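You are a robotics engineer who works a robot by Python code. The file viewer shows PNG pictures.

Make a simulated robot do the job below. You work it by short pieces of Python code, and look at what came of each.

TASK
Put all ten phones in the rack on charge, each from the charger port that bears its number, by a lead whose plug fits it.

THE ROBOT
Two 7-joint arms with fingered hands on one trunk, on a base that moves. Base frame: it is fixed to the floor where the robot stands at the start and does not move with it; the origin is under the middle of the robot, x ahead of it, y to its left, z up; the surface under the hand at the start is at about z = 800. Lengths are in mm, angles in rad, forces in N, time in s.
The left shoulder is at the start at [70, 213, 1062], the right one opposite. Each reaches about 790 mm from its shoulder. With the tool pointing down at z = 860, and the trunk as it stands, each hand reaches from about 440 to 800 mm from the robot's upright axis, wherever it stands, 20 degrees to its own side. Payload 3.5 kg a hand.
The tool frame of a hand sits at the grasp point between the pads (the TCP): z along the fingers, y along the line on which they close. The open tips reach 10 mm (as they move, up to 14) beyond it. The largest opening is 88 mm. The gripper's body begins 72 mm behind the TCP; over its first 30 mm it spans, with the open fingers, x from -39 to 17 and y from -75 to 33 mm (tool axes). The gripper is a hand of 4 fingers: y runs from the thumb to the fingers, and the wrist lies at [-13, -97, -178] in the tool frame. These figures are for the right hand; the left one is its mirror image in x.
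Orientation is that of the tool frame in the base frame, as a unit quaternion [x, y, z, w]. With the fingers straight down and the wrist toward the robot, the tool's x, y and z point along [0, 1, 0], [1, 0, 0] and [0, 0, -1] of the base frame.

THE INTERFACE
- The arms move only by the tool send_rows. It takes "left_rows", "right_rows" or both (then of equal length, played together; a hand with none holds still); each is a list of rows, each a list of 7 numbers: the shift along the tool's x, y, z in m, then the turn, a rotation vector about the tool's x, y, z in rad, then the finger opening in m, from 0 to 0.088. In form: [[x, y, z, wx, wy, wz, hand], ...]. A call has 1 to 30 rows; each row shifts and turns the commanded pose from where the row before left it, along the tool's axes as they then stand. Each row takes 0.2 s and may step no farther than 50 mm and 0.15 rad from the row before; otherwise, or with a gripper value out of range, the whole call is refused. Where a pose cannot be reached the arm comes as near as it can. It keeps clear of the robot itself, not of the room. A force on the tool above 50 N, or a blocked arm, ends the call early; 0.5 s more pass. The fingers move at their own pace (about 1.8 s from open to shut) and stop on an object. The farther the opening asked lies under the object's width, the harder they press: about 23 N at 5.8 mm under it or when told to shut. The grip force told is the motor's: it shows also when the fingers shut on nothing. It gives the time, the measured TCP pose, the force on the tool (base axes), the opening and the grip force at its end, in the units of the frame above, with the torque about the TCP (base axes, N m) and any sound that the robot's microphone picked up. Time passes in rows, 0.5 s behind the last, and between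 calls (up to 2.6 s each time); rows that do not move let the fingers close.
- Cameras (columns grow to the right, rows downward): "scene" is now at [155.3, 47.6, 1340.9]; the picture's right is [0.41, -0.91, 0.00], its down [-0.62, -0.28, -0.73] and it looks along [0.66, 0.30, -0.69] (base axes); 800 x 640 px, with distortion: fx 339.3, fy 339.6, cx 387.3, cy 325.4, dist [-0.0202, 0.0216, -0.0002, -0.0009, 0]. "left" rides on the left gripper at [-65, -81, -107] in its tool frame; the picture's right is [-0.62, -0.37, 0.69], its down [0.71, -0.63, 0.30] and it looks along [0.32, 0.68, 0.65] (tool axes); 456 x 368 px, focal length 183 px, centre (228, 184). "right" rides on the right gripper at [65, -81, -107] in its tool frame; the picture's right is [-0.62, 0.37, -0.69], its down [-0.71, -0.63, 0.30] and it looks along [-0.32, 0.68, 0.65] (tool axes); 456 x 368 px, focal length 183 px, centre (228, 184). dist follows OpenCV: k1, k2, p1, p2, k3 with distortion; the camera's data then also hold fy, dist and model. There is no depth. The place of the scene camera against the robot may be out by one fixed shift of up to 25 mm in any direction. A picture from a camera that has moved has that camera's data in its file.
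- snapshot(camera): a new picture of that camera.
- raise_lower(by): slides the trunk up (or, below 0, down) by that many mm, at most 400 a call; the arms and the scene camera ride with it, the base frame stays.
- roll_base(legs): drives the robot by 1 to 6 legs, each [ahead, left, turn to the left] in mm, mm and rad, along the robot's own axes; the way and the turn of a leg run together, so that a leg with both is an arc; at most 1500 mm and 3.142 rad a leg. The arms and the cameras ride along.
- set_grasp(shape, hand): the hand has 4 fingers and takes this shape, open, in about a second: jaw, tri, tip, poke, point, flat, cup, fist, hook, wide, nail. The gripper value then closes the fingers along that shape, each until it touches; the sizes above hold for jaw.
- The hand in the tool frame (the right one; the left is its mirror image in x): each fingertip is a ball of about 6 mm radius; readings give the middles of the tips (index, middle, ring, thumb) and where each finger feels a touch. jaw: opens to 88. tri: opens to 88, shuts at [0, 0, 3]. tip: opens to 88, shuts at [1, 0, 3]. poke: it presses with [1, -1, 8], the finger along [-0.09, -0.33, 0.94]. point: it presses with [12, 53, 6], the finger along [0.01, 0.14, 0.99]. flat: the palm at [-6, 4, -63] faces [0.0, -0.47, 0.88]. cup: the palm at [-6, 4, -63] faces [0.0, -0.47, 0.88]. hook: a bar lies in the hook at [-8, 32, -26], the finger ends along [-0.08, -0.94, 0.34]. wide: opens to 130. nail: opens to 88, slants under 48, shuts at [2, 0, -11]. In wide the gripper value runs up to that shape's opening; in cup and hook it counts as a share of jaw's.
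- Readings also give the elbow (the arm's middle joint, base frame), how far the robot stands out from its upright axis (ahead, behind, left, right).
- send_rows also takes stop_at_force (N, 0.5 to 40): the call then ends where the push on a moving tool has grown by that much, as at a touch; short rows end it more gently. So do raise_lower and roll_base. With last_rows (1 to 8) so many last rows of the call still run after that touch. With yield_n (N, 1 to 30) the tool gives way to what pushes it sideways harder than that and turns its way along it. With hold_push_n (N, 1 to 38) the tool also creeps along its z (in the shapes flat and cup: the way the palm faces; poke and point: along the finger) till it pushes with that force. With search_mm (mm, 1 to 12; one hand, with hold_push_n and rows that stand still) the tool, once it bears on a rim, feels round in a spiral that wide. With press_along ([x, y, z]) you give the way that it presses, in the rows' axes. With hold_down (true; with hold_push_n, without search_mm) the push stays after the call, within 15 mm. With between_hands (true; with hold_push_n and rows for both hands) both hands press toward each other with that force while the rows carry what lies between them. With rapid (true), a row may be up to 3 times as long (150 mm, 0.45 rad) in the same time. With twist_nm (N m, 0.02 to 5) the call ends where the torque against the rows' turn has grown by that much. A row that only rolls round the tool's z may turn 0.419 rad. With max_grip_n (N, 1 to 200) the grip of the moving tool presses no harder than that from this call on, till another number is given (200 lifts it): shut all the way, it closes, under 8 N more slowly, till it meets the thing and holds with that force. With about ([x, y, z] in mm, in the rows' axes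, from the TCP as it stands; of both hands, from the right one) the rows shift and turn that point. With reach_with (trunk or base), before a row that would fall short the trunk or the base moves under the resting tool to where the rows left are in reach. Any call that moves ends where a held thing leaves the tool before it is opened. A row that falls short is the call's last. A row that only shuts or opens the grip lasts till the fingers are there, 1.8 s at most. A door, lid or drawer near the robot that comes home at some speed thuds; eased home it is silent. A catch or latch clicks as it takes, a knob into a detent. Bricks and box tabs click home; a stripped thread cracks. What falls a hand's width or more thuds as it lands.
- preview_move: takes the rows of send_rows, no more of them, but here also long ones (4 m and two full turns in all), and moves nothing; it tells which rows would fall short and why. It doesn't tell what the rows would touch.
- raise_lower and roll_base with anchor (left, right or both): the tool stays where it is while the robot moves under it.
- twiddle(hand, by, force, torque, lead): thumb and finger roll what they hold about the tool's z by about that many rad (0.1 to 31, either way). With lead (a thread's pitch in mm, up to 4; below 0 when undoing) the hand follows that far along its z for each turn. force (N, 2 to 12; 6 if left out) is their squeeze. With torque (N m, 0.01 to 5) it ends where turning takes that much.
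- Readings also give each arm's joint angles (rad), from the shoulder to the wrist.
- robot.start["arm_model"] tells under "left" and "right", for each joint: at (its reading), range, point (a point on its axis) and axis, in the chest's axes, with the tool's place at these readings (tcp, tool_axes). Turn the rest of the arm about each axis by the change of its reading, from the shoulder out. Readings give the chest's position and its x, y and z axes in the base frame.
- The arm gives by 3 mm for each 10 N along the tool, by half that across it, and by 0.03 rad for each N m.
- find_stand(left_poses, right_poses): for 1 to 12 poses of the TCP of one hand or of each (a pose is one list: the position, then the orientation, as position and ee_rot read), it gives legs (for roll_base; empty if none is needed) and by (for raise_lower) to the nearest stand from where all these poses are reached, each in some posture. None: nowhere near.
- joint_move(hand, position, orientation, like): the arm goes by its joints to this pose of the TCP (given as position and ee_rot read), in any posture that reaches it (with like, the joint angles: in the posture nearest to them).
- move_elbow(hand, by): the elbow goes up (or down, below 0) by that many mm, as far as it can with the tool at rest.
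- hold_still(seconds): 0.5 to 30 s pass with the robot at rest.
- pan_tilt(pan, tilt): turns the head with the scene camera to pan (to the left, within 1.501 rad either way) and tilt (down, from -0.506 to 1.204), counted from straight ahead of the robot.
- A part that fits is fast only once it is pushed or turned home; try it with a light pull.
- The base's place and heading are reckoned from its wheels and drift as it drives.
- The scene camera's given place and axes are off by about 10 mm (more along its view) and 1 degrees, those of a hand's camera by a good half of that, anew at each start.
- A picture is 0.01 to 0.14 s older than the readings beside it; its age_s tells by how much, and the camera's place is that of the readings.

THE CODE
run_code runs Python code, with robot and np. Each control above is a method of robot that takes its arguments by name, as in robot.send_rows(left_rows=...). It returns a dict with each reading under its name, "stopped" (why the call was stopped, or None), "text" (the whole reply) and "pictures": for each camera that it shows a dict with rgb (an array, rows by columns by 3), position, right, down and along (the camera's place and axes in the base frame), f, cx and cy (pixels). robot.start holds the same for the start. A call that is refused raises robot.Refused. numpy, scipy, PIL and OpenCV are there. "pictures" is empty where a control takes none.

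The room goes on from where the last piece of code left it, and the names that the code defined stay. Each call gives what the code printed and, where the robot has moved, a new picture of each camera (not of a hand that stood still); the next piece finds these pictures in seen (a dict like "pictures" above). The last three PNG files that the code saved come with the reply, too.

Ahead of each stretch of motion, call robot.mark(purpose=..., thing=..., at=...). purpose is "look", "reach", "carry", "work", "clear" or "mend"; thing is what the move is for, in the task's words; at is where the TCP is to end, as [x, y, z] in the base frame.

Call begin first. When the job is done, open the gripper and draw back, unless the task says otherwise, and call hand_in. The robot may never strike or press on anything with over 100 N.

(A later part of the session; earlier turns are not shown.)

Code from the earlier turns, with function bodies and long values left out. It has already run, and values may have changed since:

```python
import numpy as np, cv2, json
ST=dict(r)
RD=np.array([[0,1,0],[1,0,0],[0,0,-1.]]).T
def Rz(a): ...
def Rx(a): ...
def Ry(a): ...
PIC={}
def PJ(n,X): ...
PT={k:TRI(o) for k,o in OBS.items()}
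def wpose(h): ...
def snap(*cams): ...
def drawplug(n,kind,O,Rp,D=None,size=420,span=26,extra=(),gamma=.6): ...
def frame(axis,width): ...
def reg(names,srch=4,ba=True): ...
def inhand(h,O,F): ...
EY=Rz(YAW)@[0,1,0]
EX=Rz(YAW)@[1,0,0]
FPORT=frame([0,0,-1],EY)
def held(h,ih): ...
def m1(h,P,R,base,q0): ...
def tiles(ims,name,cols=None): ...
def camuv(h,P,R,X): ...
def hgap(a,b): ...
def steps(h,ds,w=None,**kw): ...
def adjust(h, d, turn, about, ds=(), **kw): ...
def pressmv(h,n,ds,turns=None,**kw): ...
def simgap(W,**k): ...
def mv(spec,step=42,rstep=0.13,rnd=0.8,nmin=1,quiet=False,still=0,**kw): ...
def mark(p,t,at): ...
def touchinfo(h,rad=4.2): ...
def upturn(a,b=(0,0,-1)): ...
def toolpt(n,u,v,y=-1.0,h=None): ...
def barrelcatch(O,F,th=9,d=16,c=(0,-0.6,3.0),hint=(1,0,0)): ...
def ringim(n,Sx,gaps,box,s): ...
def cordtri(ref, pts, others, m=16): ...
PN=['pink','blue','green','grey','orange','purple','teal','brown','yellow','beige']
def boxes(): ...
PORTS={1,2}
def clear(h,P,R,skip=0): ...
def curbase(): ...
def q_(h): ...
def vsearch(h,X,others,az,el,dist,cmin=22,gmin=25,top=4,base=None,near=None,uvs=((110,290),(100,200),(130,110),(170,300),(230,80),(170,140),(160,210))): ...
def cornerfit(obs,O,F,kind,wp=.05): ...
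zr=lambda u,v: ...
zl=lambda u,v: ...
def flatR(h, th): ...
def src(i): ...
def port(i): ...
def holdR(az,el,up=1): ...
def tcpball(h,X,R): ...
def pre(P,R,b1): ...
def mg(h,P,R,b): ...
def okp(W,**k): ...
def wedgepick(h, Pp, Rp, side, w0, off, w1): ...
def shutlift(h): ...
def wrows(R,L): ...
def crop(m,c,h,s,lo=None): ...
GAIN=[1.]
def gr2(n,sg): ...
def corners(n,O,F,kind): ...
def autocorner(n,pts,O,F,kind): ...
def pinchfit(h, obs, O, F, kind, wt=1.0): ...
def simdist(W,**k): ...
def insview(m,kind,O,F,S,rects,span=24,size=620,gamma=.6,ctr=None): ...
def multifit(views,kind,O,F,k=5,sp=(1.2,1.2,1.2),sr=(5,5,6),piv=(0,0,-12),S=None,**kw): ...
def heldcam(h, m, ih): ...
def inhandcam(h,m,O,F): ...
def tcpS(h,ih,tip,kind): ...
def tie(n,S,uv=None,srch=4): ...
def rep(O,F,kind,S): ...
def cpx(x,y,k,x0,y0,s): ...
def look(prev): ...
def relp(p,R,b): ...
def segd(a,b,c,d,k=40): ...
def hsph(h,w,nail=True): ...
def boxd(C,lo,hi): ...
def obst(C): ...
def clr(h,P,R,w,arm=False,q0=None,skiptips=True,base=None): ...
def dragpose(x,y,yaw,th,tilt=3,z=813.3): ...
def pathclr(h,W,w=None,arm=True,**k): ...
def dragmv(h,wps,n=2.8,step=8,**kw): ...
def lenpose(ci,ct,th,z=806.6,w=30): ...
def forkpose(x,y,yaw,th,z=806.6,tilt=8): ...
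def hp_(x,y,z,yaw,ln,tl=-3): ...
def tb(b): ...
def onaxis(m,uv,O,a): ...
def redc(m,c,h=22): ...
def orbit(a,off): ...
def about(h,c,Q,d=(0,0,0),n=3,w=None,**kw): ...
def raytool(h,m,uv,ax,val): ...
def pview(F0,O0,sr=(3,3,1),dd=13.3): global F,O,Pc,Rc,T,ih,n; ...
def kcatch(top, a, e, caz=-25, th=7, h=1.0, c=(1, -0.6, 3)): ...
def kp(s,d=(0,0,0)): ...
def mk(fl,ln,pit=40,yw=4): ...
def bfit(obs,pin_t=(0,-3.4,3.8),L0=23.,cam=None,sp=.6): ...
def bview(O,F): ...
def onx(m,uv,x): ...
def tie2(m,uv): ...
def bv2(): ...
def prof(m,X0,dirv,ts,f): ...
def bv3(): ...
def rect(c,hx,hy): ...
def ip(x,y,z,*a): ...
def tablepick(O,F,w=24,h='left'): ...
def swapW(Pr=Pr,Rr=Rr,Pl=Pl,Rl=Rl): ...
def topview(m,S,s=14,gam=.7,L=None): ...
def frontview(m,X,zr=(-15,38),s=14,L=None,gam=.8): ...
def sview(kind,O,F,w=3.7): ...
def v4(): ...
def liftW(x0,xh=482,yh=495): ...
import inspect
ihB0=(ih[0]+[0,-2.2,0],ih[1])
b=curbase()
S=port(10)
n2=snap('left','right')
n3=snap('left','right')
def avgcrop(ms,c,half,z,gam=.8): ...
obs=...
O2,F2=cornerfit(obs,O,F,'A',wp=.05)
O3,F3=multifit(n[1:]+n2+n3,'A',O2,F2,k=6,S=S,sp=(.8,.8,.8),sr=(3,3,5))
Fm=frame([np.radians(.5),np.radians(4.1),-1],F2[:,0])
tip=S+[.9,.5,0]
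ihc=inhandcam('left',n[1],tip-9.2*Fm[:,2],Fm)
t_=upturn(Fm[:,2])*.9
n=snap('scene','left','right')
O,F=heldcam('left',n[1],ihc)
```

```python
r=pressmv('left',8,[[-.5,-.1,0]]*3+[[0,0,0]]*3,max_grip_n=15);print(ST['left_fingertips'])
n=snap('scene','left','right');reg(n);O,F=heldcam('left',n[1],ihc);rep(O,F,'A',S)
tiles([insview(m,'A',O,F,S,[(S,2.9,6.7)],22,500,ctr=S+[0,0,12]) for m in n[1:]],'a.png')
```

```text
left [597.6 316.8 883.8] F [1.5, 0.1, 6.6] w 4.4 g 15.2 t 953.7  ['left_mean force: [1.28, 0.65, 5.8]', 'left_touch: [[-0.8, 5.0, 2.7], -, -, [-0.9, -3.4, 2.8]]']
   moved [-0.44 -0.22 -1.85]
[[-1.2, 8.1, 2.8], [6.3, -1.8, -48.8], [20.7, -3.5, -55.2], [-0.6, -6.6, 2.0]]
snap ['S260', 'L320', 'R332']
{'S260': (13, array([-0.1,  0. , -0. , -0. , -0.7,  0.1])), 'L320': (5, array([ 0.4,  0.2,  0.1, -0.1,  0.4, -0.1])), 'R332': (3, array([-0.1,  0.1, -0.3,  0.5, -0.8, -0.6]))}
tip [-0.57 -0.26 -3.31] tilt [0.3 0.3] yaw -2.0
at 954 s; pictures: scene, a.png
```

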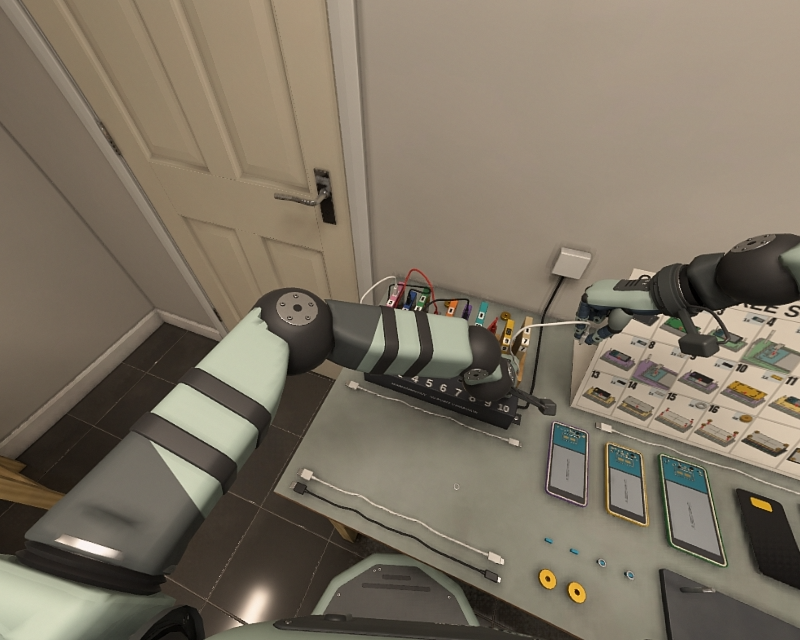

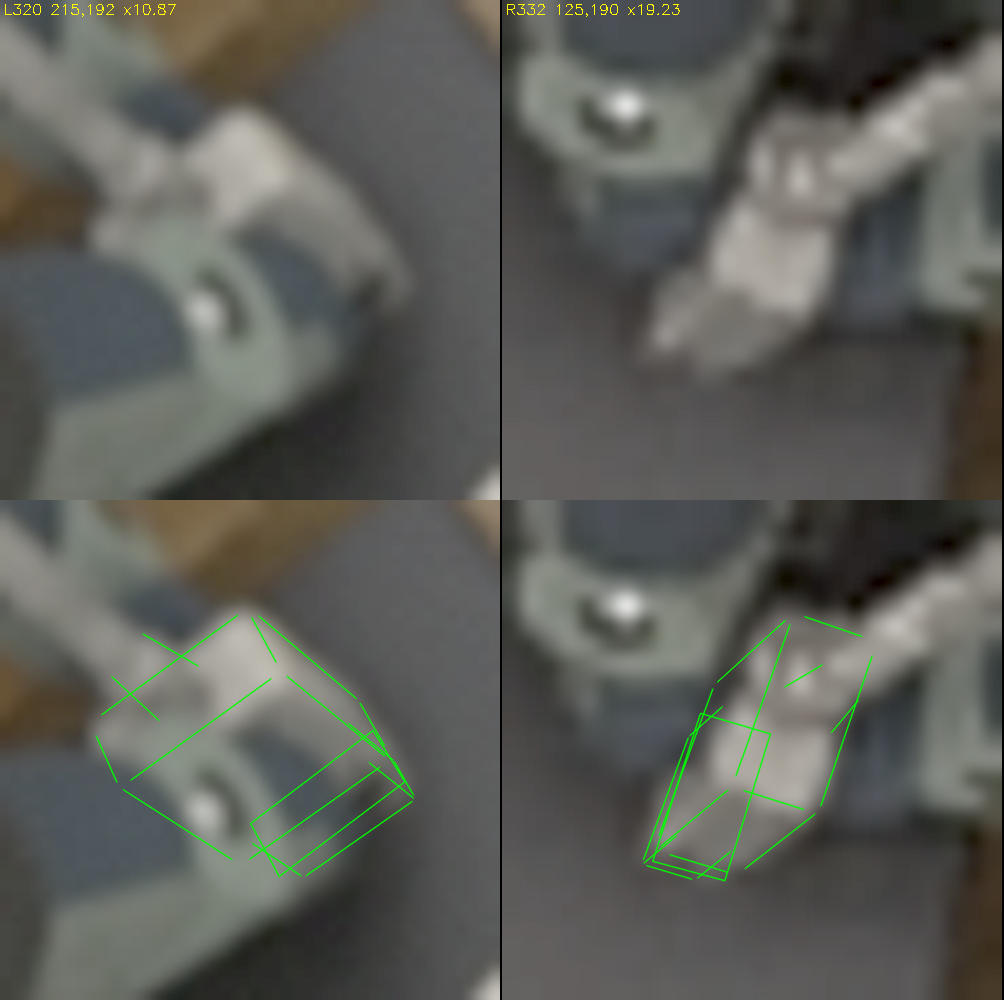

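```python
r=pressmv('left',19.5,[[-.4,0,0]]*4+[[0,0,0]]*6,max_grip_n=21);print(ST['left_fingertips'],[l for l in r['text'].split('\n') if 'hear' in l])
n=snap('scene','left','right');reg(n);O,F=heldcam('left',n[1],ihc);rep(O,F,'A',S)
tiles([insview(m,'A',S+[0,0,.3],FPORT,S,[],22,500,ctr=S+[0,0,10]) for m in n[1:]],'a.png')
```

```text
left [597.6 317.5 874.7] F [2.3, 2.5, 21.7] w 4.4 g 21.1 t 956.0  ['left_mean force: [3.73, 1.35, 18.43]', 'left_touch: [[-0.7, 5.4, 2.2], -, -, [-0.9, -2.8, 2.7]]', 'heard: snap']
   moved [ 0.01  0.35 -8.57]
[[-1.2, 8.1, 2.8], [6.3, -1.8, -48.8], [20.7, -3.5, -55.2], [-0.9, -5.7, 2.0]] ['heard: snap']
snap ['S261', 'L321', 'R333']
{'S261': (11, array([-0.1, -0. ,  0.1, -0. , -0.7,  0.2])), 'L321': (6, array([ 0.1, -0.6, -0.3, -0.1, -0.5, -0.1])), 'R333': (4, array([-0.1, -0.1, -0.3,  0.5, -0.4,  0.3]))}
tip [ -0.43  -0.31 -11.22] tilt [ 0.4 -0. ] yaw -1.7
at 956 s; pictures: scene, left, a.png
```

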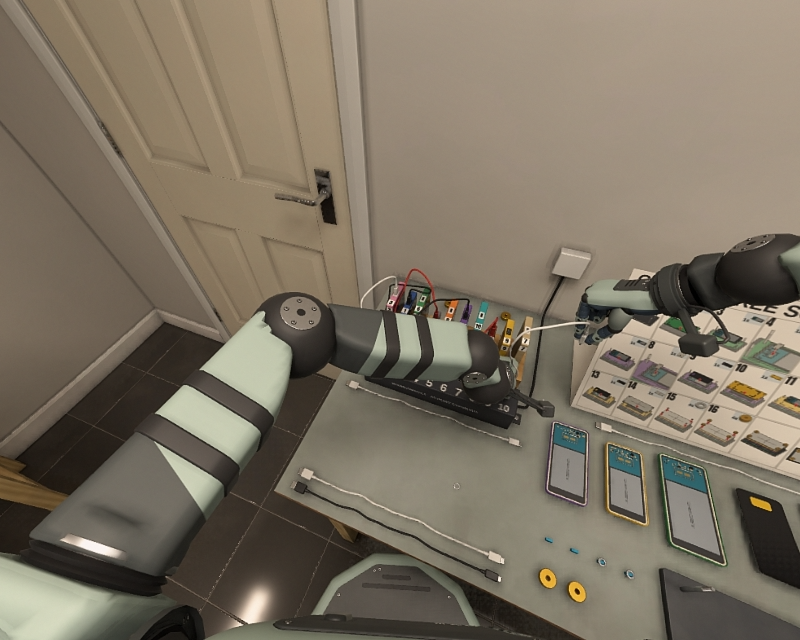

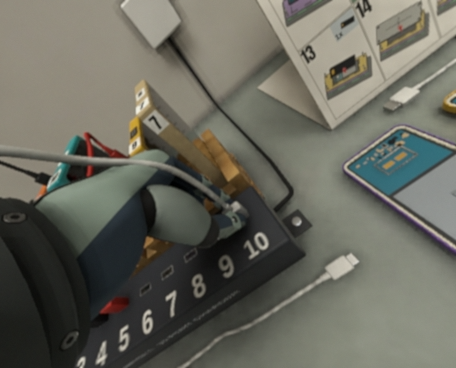

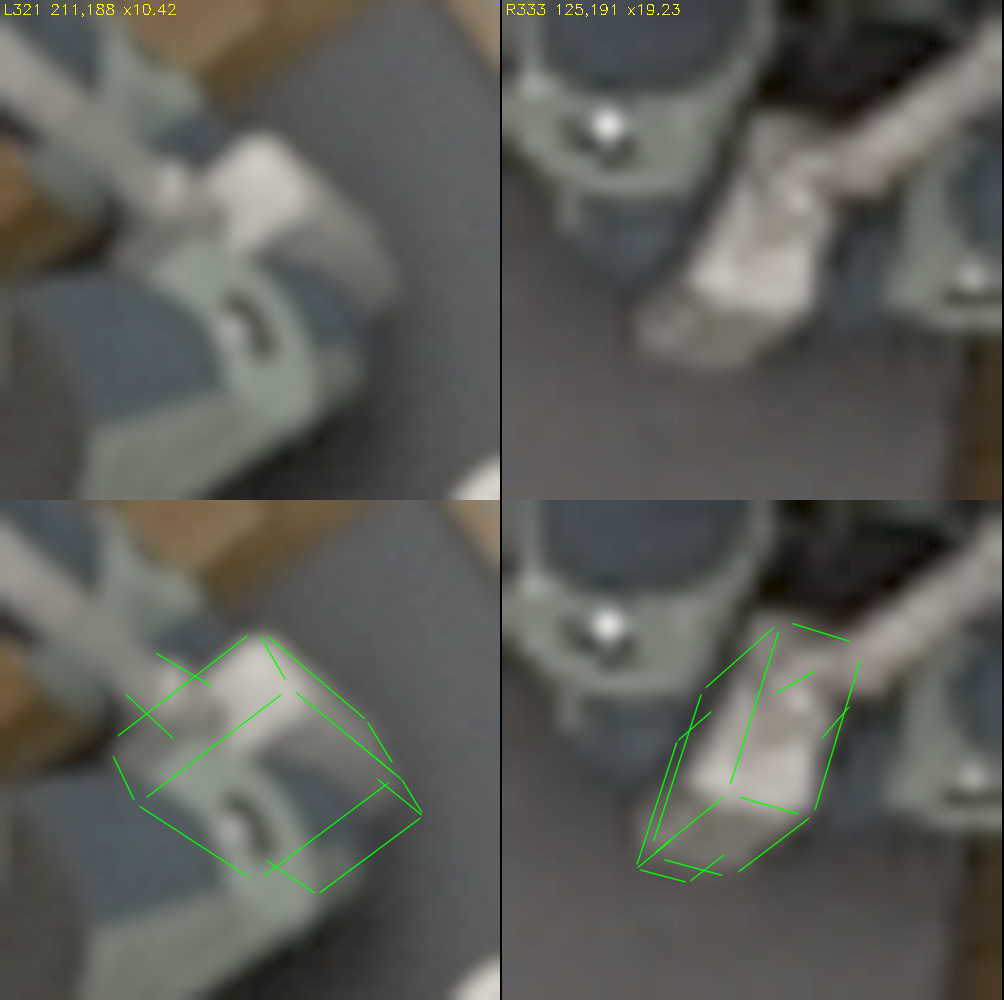

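```python
r=steps('left',[[1.3,-.4,5.5],[1.0,-.3,4.5],[.4,0,3.5],[0,0,0],[0,0,0],[0,0,0]])
PORTS.add(10)
n=snap('scene','right');reg(n);P,R=wpose('right');print(ST['right_fingertips'],ST['right_touch'])
O,F=held('right',ihB0);print(corners(n[1],O,F,'C'))
for k in PN: print(k,PT[k])
tiles([drawplug(m,'C',O,F,size=450,span=24,gamma=1.) for m in n]+[crop(n[1],(216,220),20,22)],'a.png')
```

```text
left [598.1 316.6 878.4] F [2.5, -0.2, -2.5] w 3.6 g 20.5 t 957.3  ['left_mean force: [2.27, 0.37, -1.7]', 'left_touch: [[-0.9, 5.1, 3.0], -, -, [0.1, -2.8, 1.1]]']
   moved [ 0.94 -0.74  3.92]
snap ['S262', 'R334']
{'S262': (12, array([-0.1,  0. ,  0. , -0.1, -0.6,  0.2])), 'R334': (3, array([ 0.1,  0.5,  0.3, -1. ,  0.6, -0.5]))}
[[2.3, 5.7, 4.0], [-6.5, -1.1, -49.3], [-21.2, -3.8, -55.2], [0.2, -8.9, 2.7]] [[1.5, 2.3, 3.6], None, None, [0.6, -5.1, 3.4]]
{(1, 1, 1): [227.3, 227.6], (1, 1, 0): [215.1, 234.8], (1, -1, 1): [230.3, 221.3], (1, -1, 0): [218.1, 228.8], (-1, 1, 1): [215.1, 218.4], (-1, 1, 0): [203.8, 226.5], (-1, -1, 1): [218.4, 212.2], (-1, -1, 0): [207.2, 220.7]}
pink [684.66 586.42 964.37]
blue [685.67 556.73 948.11]
green [686.16 526.73 970.2 ]
grey [687.35 496.95 920.83]
orange [687.6  466.92 958.26]
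purple [688.25 436.87 952.09]
teal [688.98 407.05 968.22]
brown [690.96 378.1  922.68]
yellow [690.18 347.33 944.1 ]
beige [690.99 317.3  962.28]
at 957 s; pictures: scene, a.png
```

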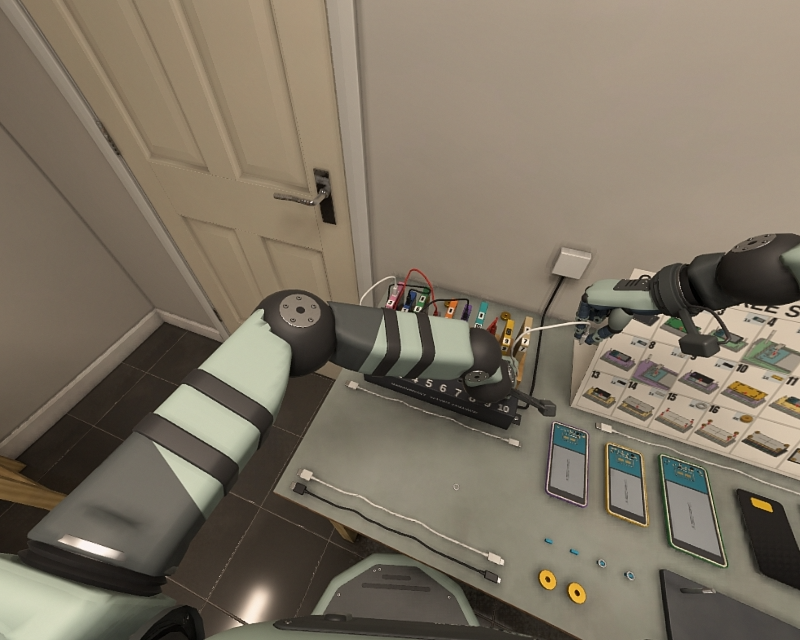

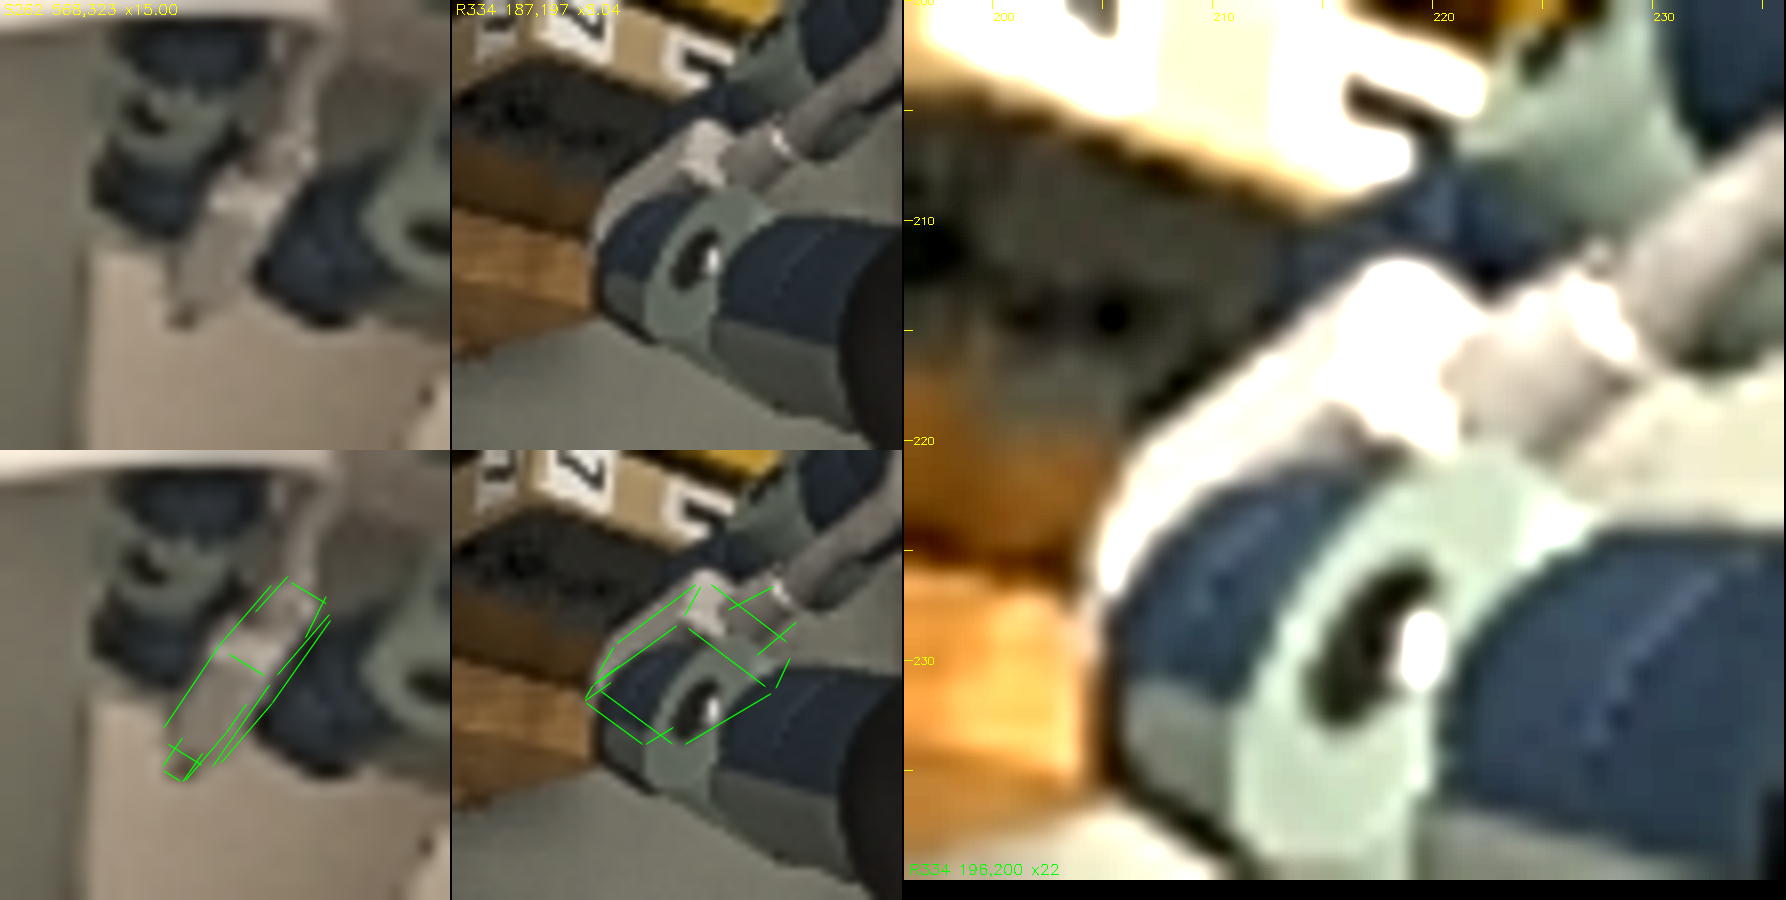

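```python
S=PT['teal'].copy();ihB=(np.array([-2.0,-1.5,14.8]),ihB0[1])
Pt,Rt=tcpS('right',ihB,S+[0,0,9],'C');print(Pt,Rt.T,m1('right',Pt,Rt,b,q_('right')),clr('right',Pt,Rt,6,True),clr('right',Pt-[0,0,15.5],Rt,6,True))
RL=Rz(-6)@Ry(-36)@Rx(-6)@RD;PL=np.array([558,478,995.]);print(camuv('left',PL,RL,S+[0,0,10]),m1('left',PL,RL,b,q_('left')),hgap(('left',PL,RL),('right',Pt,Rt)))
P,R=wpose('left');P2,R2=wpose('right')
print(P-88*R[:,2])
L=hsph('left',22);C=PL+L[:,:3]@RL.T;print(C[:10].round(0))
```

```text
[690.59 408.55 998.57] [[-0.97 -0.03  0.24]
 [-0.03  1.    0.  ]
 [-0.24 -0.   -0.97]] 0.81 (33, {}, 0.8) (17, {'phones': (17, 0)}, 0.8)
(array([273., 156., 266.]), array([ 421.,  439., 1038.])) 0.36 102.38541670606234
[598.53 338.76 963.58]
[[ 566.  477. 1013.]
 [ 575.  476. 1025.]
 [ 575.  476. 1048.]
 [ 543.  480. 1066.]
 [ 537.  480.  995.]
 [ 523.  482.  993.]
 [ 504.  483. 1015.]
 [ 492.  487. 1043.]
 [ 533.  492. 1026.]
 [ 530.  507. 1028.]]
at 957 s; pictures: none, as the robot has not moved
```

```python
PL=np.array([565,472,995.])
mark('clear','charger plug in port 10',PL)
r=steps('left',[[0,0,-.5],[0,0,0],[0,0,0]],w=20)
P,R=wpose('left');P2,R2=wpose('right')
W1={'left':[(P-30*R[:,2]+[-1,2,0],R,21,14),(P-75*R[:,2]+[-10,8,0],R,22,24)]}
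mv(W1,step=24)
W={'left':[(np.array([555,400,975.]),Ry(-15)@R,22),(PL,RL,22)],'right':[(Pt+[-32,-75,62],Rz(-12)@Rt,0),(Pt+[-10,-12,42],Rt,0),(Pt+[-1,0,16],Rt,0,20),(Pt,Rt,0,10)]}
simgap(W,step=26)
if okp(W,step=26):
    mark('carry','phone plug to phone 10',Pt);r=mv(W,step=26,still=2)
    n=snap('scene','left','right');reg(n)
    O,F=held('right',ihB)
    tiles([insview(m,'C',O,F,S,[(S,4.2,1.3)],26,600,ctr=S+[0,0,14]) for m in n],'a.png')
```

```text
left [596.5 316.9 877.9] F [-0.6, 0.1, -1.0] w 20.2 g 0.0 t 959.1  ['left_mean force: [0.07, 0.18, 0.15]']
   moved [-1.6   0.21 -0.5 ]
left [587.2 342.6 950.8] F [0.3, -0.1, 0.3] w 21.8 g 0.0 t 960.7  []
   err [ 0.9 -2.3  0.6] [-0. -0. -0.] q [1.7, -0.1, 1.3, 1.5, 0.9, 0.4, -0.2]
gaps [69, 68, 70, 75, 79, 82, 83, 86, 88, 91, 94]
left [565.8 472.2 995.2] F [0.6, 0.0, 0.2] w 21.8 g 0.2 t 964.1  ['left_mean force: [-0.03, 0.13, 0.01]']
   err [1.5 0.4 0.3] [ 0.1  0.1 -0.1] q [1.9, 0.2, 0.6, 2.1, -0.4, 1.1, -1.1]
right [690.5 407.7 998.6] F [-0.2, -0.3, 0.0] w 0.0 g 7.0 t 964.1  ['right_mean force: [0.14, 0.09, 0.28]', 'right_touch: [[2.0, 2.2, 4.0], -, -, [1.0, -5.8, 3.0]]']
   err [-0.2 -1.3  0. ] [-0.4 -0.3  0.1] q [1.8, 0.4, 0.9, 1.0, 0.5, -1.0, -1.7]
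snap ['S263', 'L322', 'R335']
{'S263': (15, array([-0.1,  0. ,  0. , -0.1, -0.7,  0.2])), 'L322': (7, array([ 0.1,  0.2, -0. ,  0.1,  0.3,  0.4])), 'R335': (5, array([-0.3, -0.5,  0.1,  0.1, -0. ,  0.4]))}
at 964 s; pictures: scene, right, left, a.png
```

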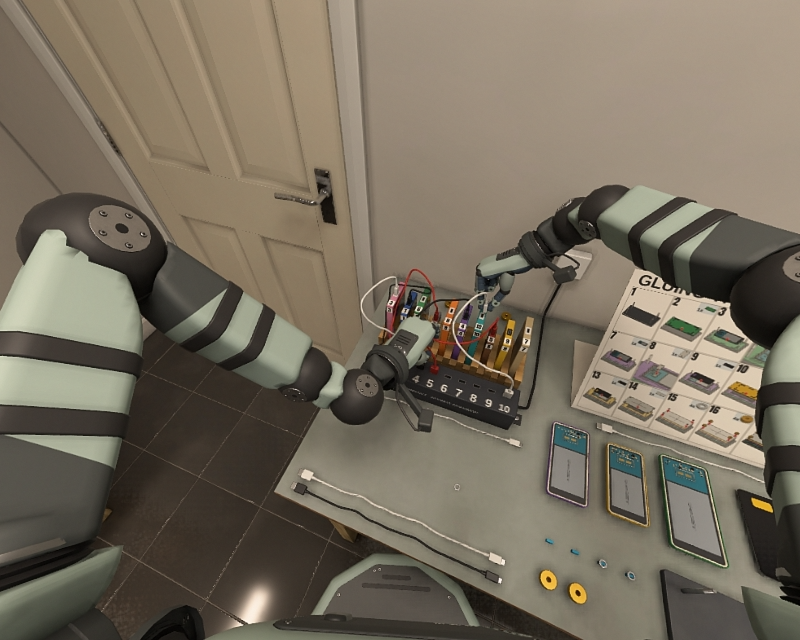

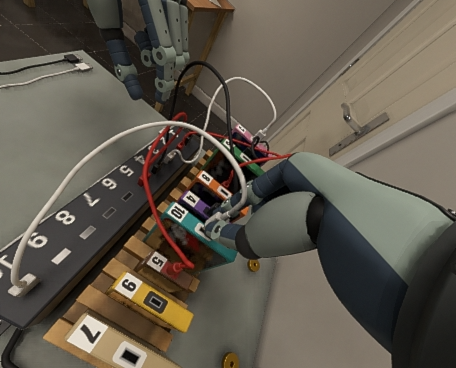

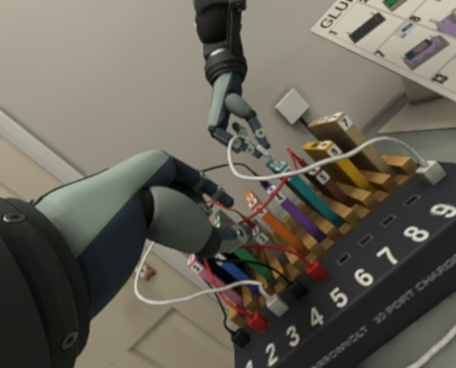

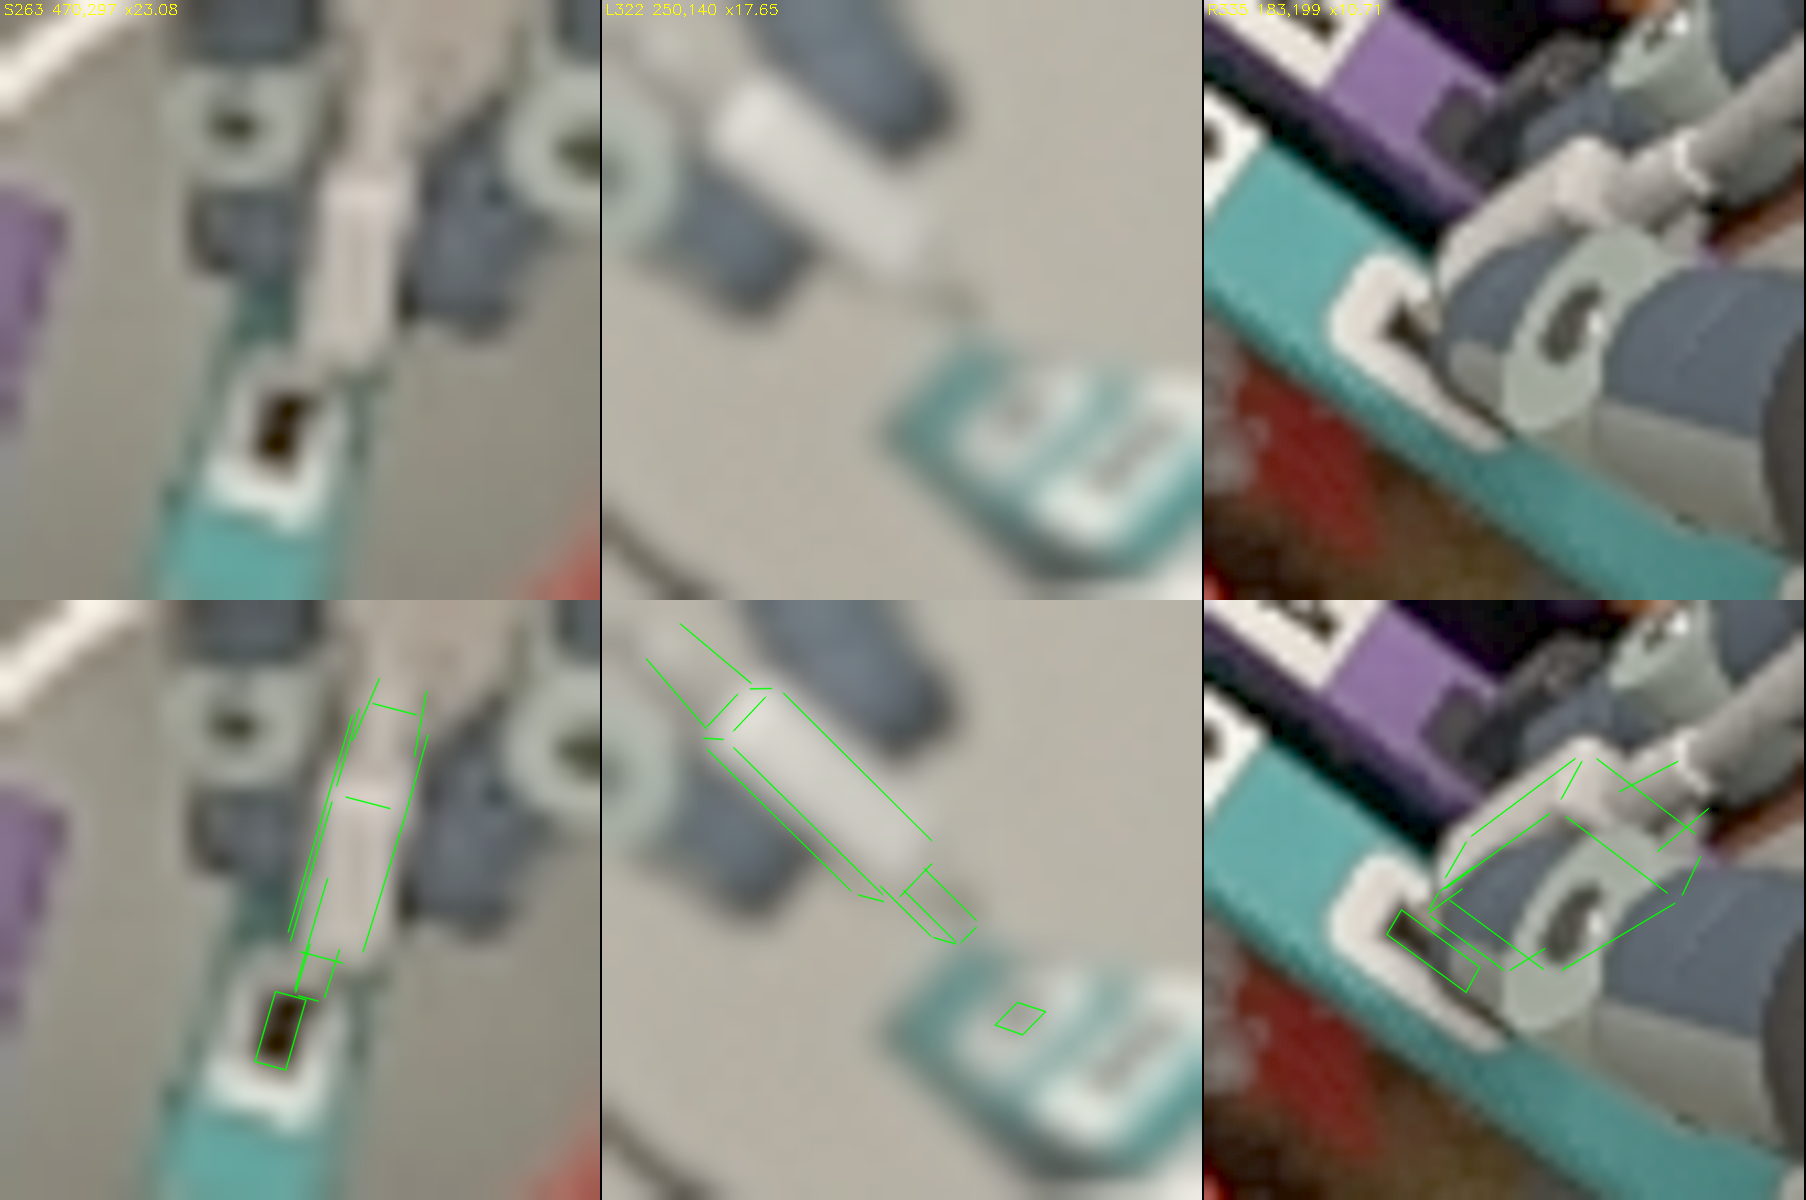

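```python
GAIN[0]=3;O,F=multifit(n,'C',O,F,k=6,S=S,sp=(1.,1.,1.),sr=(3,3,4))
print(corners(n[2],O,F,'C'))
tiles([frontview(n[1],S),frontview(n[0],S),crop(n[2],(212,224),20,18)]+[insview(m,'C',O,F,S,[(S,4.2,1.3)],20,370,ctr=S+[0,0,16]) for m in n[:3]],'a.png')
```

```text
114.9 tip [-0.8 -2.3  9.8] tilt [ 1.7 -1.9] yaw -0.1
113.9 tip [-1.6 -2.5  9.7] tilt [-2.1 -1.3] yaw 2.0
111.7 tip [-0.6 -2.2  9.6] tilt [ 1.9 -2.1] yaw -0.2
108.7 tip [-1.2 -2.2  8.6] tilt [-1.4 -0.7] yaw -0.4
{(1, 1, 1): [226.7, 226.3], (1, 1, 0): [214.8, 234.6], (1, -1, 1): [229.6, 220.1], (1, -1, 0): [217.7, 228.6], (-1, 1, 1): [214.2, 217.2], (-1, 1, 0): [203.3, 226.3], (-1, -1, 1): [217.5, 211.2], (-1, -1, 0): [206.6, 220.6]}
at 964 s; pictures: a.png
```

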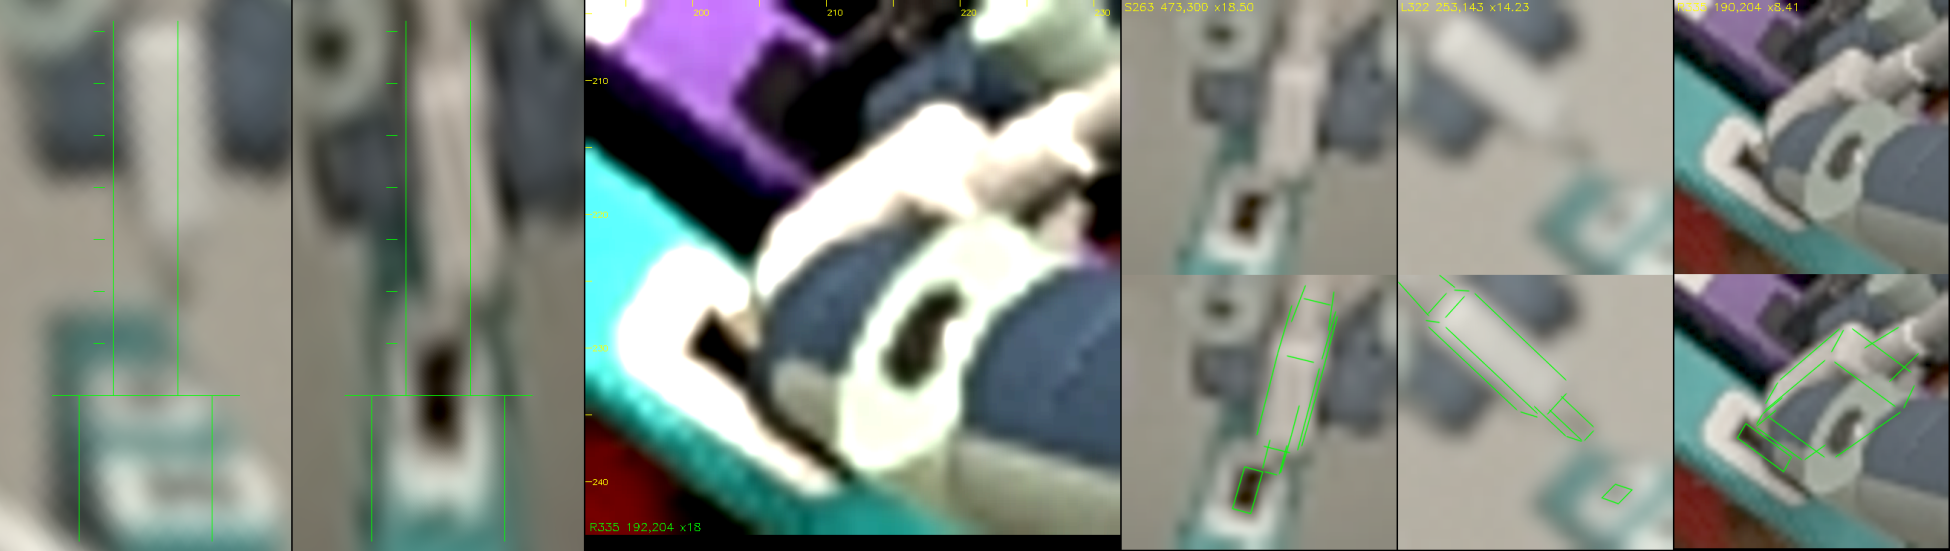

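```python
tip=S+[-.9,-2.5,9.6];Fm=frame([np.radians(.3),np.radians(-3),-1],F[:,0]);Om=tip-6.5*Fm[:,2];ihB=inhand('right',Om,Fm);ihc=inhandcam('right',n[2],Om,Fm);d=S+[0,0,2.7]-tip
mark('work','phone plug into phone 10',wpose('right')[0]+d-[0,0,9])
r=adjust('right',d*[1,1,.5],upturn(Fm[:,2])*.9,tip,[[0,0,d[2]*.5],[0,0,0]])
n=snap('scene','left','right');reg(n)
O,F=heldcam('right',n[2],ihc);rep(O,F,'C',S)
O,F=multifit(n,'C',O,F,k=5,S=S,sp=(.7,.7,.7),sr=(2.5,2.5,4))
sview('C',O,F,4.2)
```

```text
in hand right [-1.01 -2.36 14.44] axis [-0.24 -0.05  0.97] width [-0.97 -0.01 -0.24]
right [691.3 408.8 991.6] F [-0.3, 0.4, 0.4] w 0.0 g 6.9 t 964.9  ['right_touch: [[1.6, 2.0, 3.5], -, -, [1.0, -4.6, 3.6]]']
   moved [ 0.81  1.44 -6.96]
snap ['S264', 'L323', 'R336']
{'S264': (15, array([-0.1,  0. ,  0.1, -0.1, -0.6,  0.2])), 'L323': (7, array([0. , 0.3, 0.1, 0.1, 0.2, 0.4])), 'R336': (4, array([ 0.3,  0.2,  0.3, -0.2,  0.5, -0.2]))}
tip [ 0.5  -0.14  2.27] tilt [-0.2 -0.2] yaw -0.1
121.0 tip [-0.7  0.2  2.6] tilt [ 0.4 -0.1] yaw -0.0
120.7 tip [-0.8  0.2  2.4] tilt [ 0.5 -0.6] yaw -3.8
117.3 tip [-0.3  0.5  1.8] tilt [-1.2  0.5] yaw 4.9
116.3 tip [-0.  -1.   1.8] tilt [-0.8 -2.8] yaw 3.7
at 965 s; pictures: scene, right, a.png
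```

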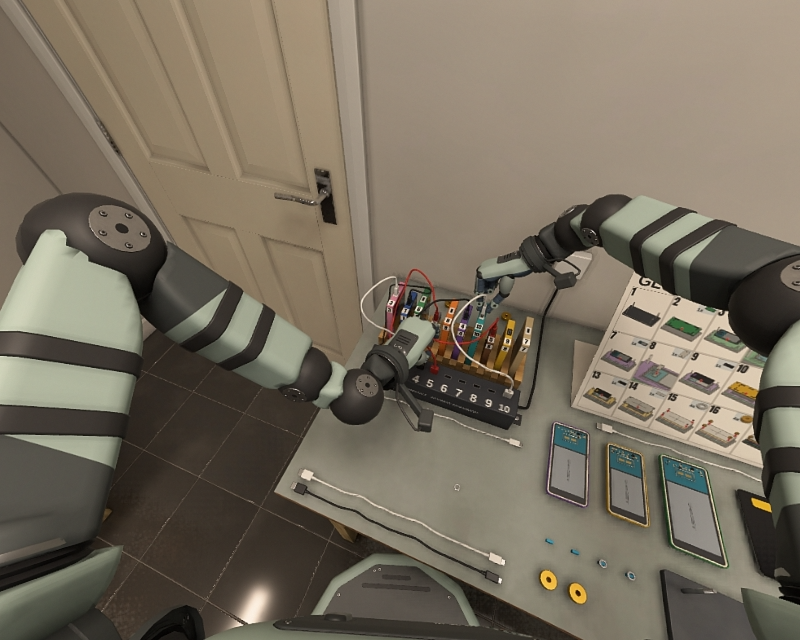

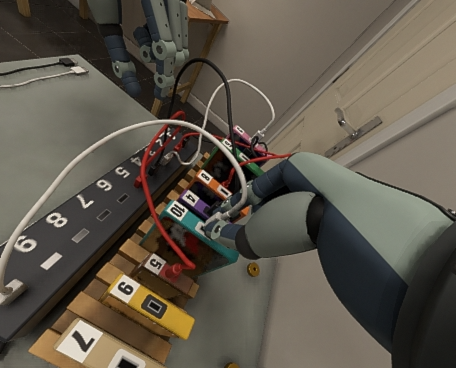

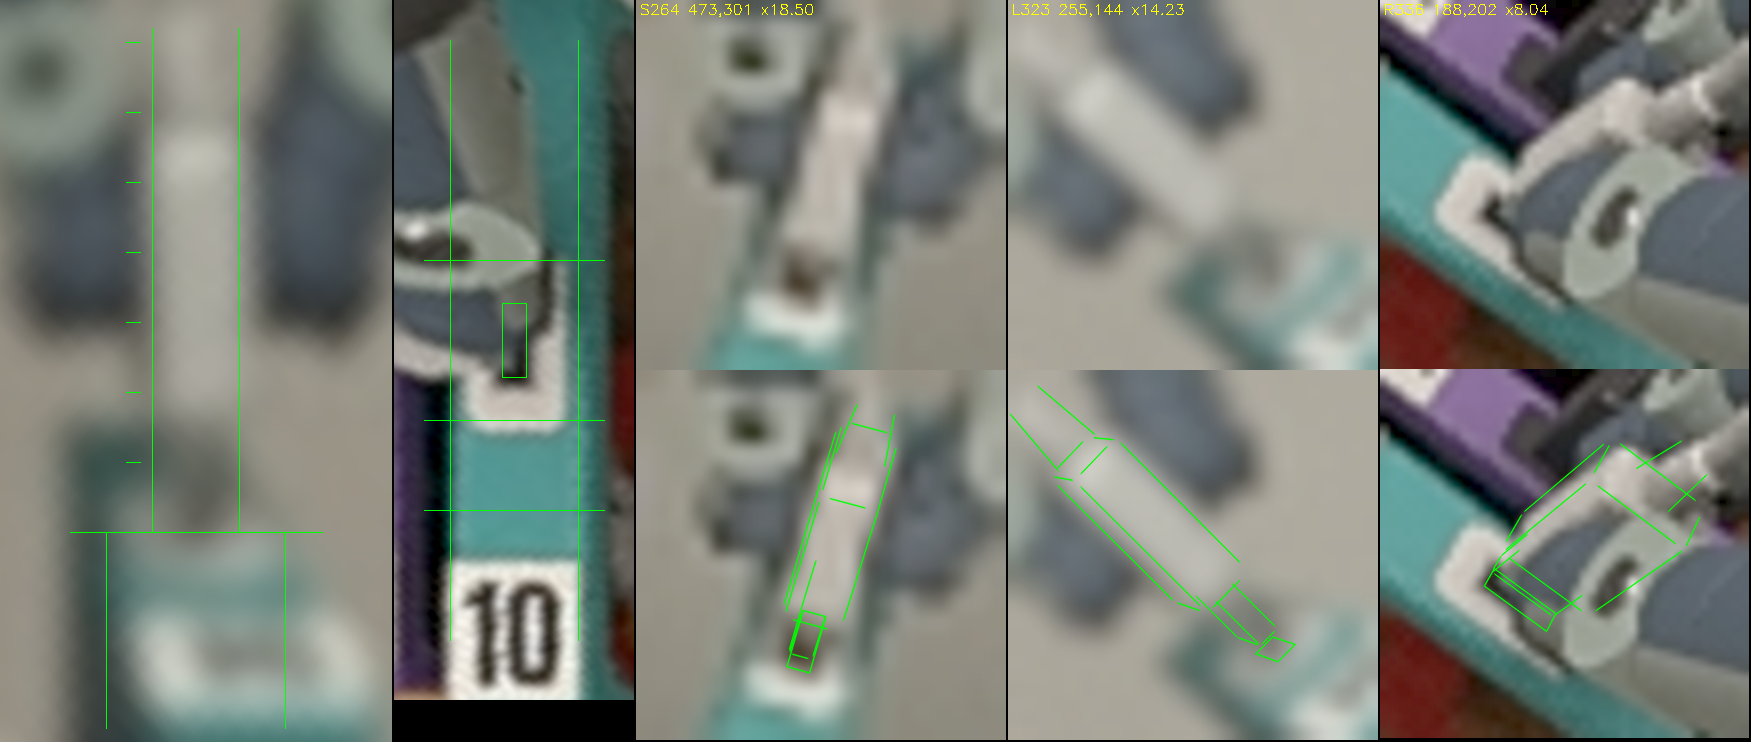

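```python
ihc=inhandcam('right',n[2],O,F)
r=steps('right',[[0,0,-1.2]]*7,stop_at_force=2.5)
n=snap('scene','left','right');reg(n);O,F=heldcam('right',n[2],ihc);rep(O,F,'C',S);print(ST['right_fingertips'])
O,F=multifit(n,'C',O,F,k=3,S=S,sp=(.6,.6,.8),sr=(2.5,2.5,3));sview('C',O,F,4.2)
```

```text
right [691.7 408.8 988.5] F [-0.7, 0.1, 0.3] w 0.0 g 6.8 t 966.5 stopped in row 5 (right hand): the force on the tool changed by as muc ['right_touch: [[1.9, 2.9, 3.9], -, -, [2.5, -5.3, 3.6]]']
   moved [ 0.72  0.05 -2.99]
snap ['S265', 'L324', 'R337']
{'S265': (15, array([-0.1, -0. ,  0. ,  0. , -0.6,  0.2])), 'L324': (7, array([0.2, 0.2, 0. , 0.1, 0.3, 0.4])), 'R337': (5, array([ 0. , -0.2,  0.2,  0. ,  0.2,  0.1]))}
tip [-0.58  0.72 -0.49] tilt [ 0.6 -0.1] yaw -0.0
[[2.3, 5.7, 4.0], [-6.5, -1.1, -49.3], [-21.2, -3.8, -55.2], [0.2, -8.9, 2.7]]
120.7 tip [-0.7  0.4  0.1] tilt [ 1.  -1.1] yaw -0.6
119.6 tip [-1.5  0.2 -0.7] tilt [-2.2 -1.1] yaw -1.3
118.2 tip [-0.5  0.4  0.5] tilt [2.  0.1] yaw -0.3
at 966 s; pictures: scene, right, a.png
```

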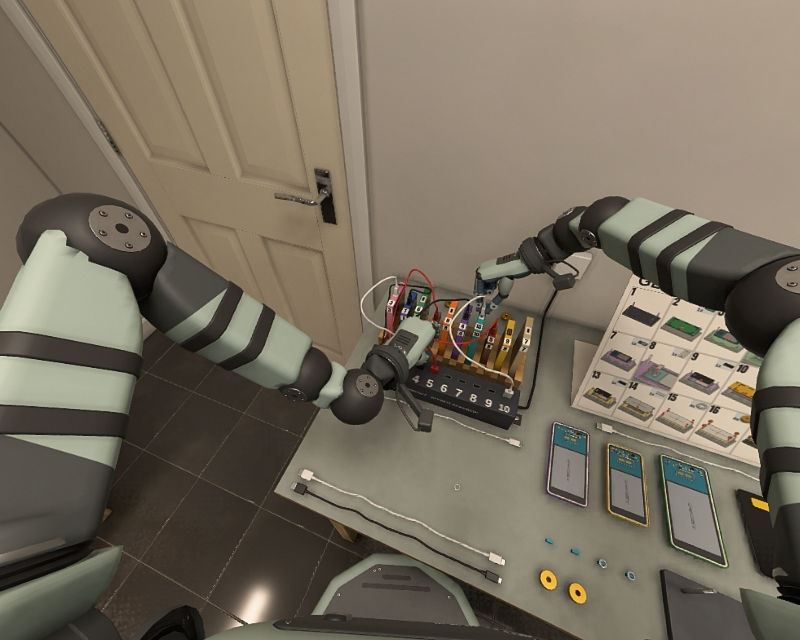

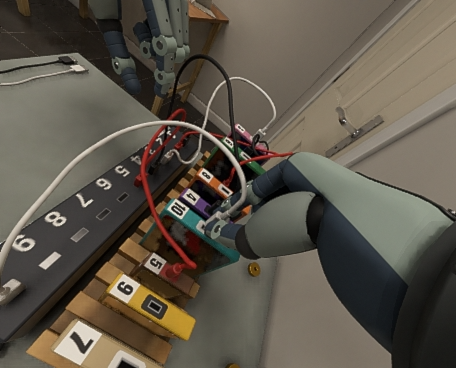

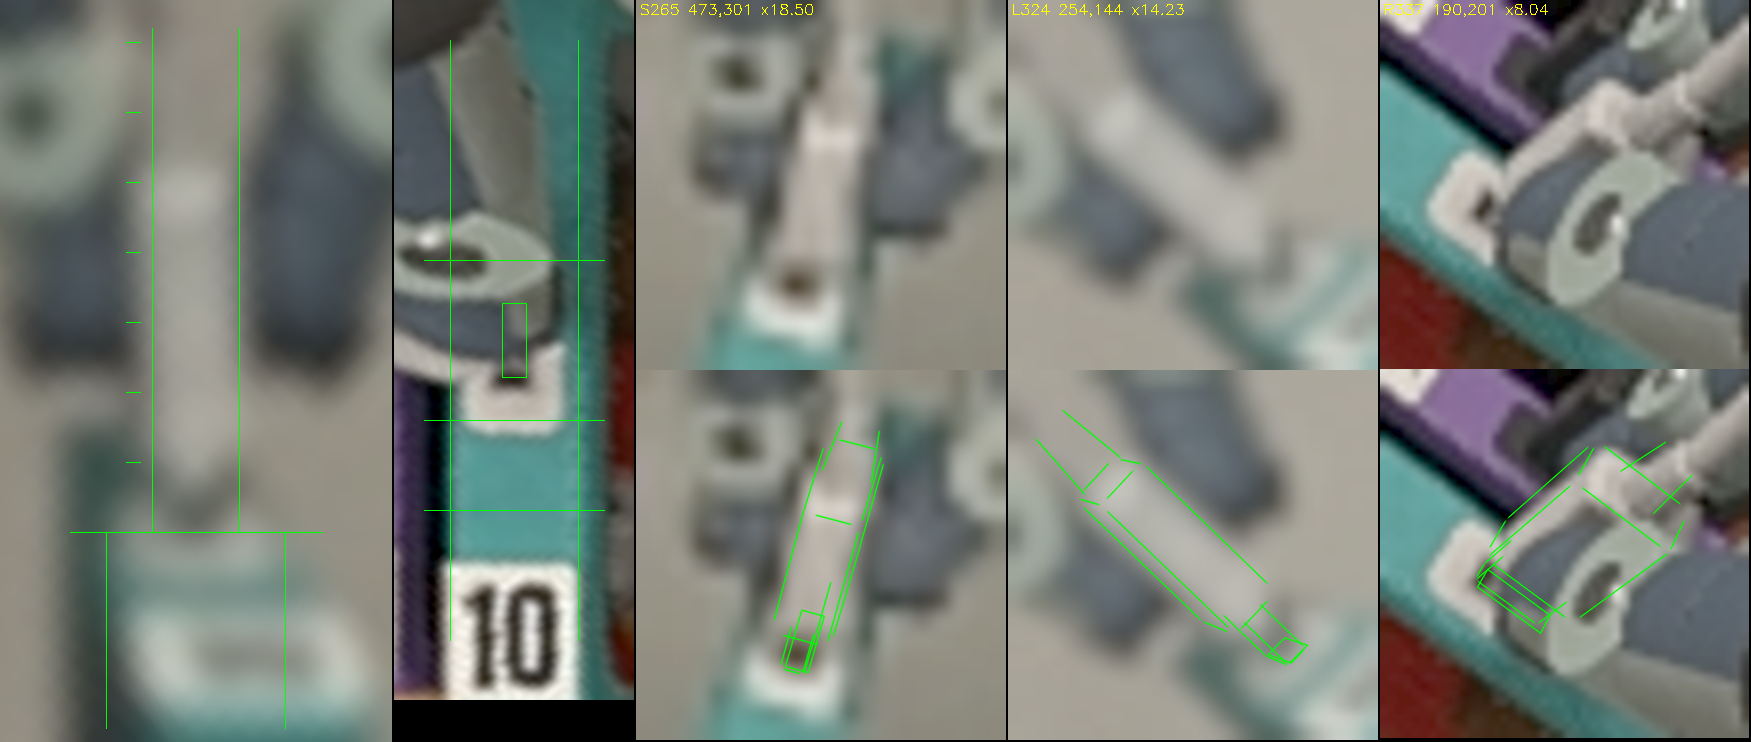

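```python
r=pressmv('right',6.5,[[-.15,-.5,0]]*3+[[0,0,0]]*3,max_grip_n=14);print(ST['right_fingertips'])
n=snap('scene','left','right');reg(n);O,F=heldcam('right',n[2],ihc);rep(O,F,'C',S)
O,F=multifit(n,'C',O,F,k=3,S=S,sp=(.6,.6,.8),sr=(2.5,2.5,3));sview('C',O,F,4.2)
```

```text
right [691.4 408.  987.5] F [-0.2, 0.9, 5.6] w 0.0 g 13.6 t 967.8  ['right_mean force: [-0.37, 0.44, 5.8]', 'right_touch: [[0.0, 3.3, 4.3], -, -, [2.8, -3.5, 3.1]]']
   moved [-0.24 -1.19 -0.77]
[[0.7, 5.2, 4.1], [-6.5, -1.1, -49.3], [-21.2, -3.8, -55.2], [2.0, -7.6, 2.4]]
snap ['S266', 'L325', 'R338']
{'S266': (15, array([-0.1,  0. ,  0.1, -0. , -0.7,  0.2])), 'L325': (7, array([-0. ,  0.3, -0.4, -0.1,  0.4,  0.4])), 'R338': (5, array([ 0. , -0.6,  0.5, -0.1,  0.7,  0.3]))}
tip [-0.9   0.11 -1.84] tilt [0.6 0.1] yaw -0.0
105.6 tip [-0.5 -0.7 -1.1] tilt [ 1.2 -3.2] yaw -1.5
104.1 tip [-0.   1.  -0.2] tilt [ 3.2 -0.4] yaw -0.5
100.4 tip [-1.   0.8 -2.4] tilt [-0.2  3.3] yaw -3.6
at 968 s; pictures: scene, a.png
```

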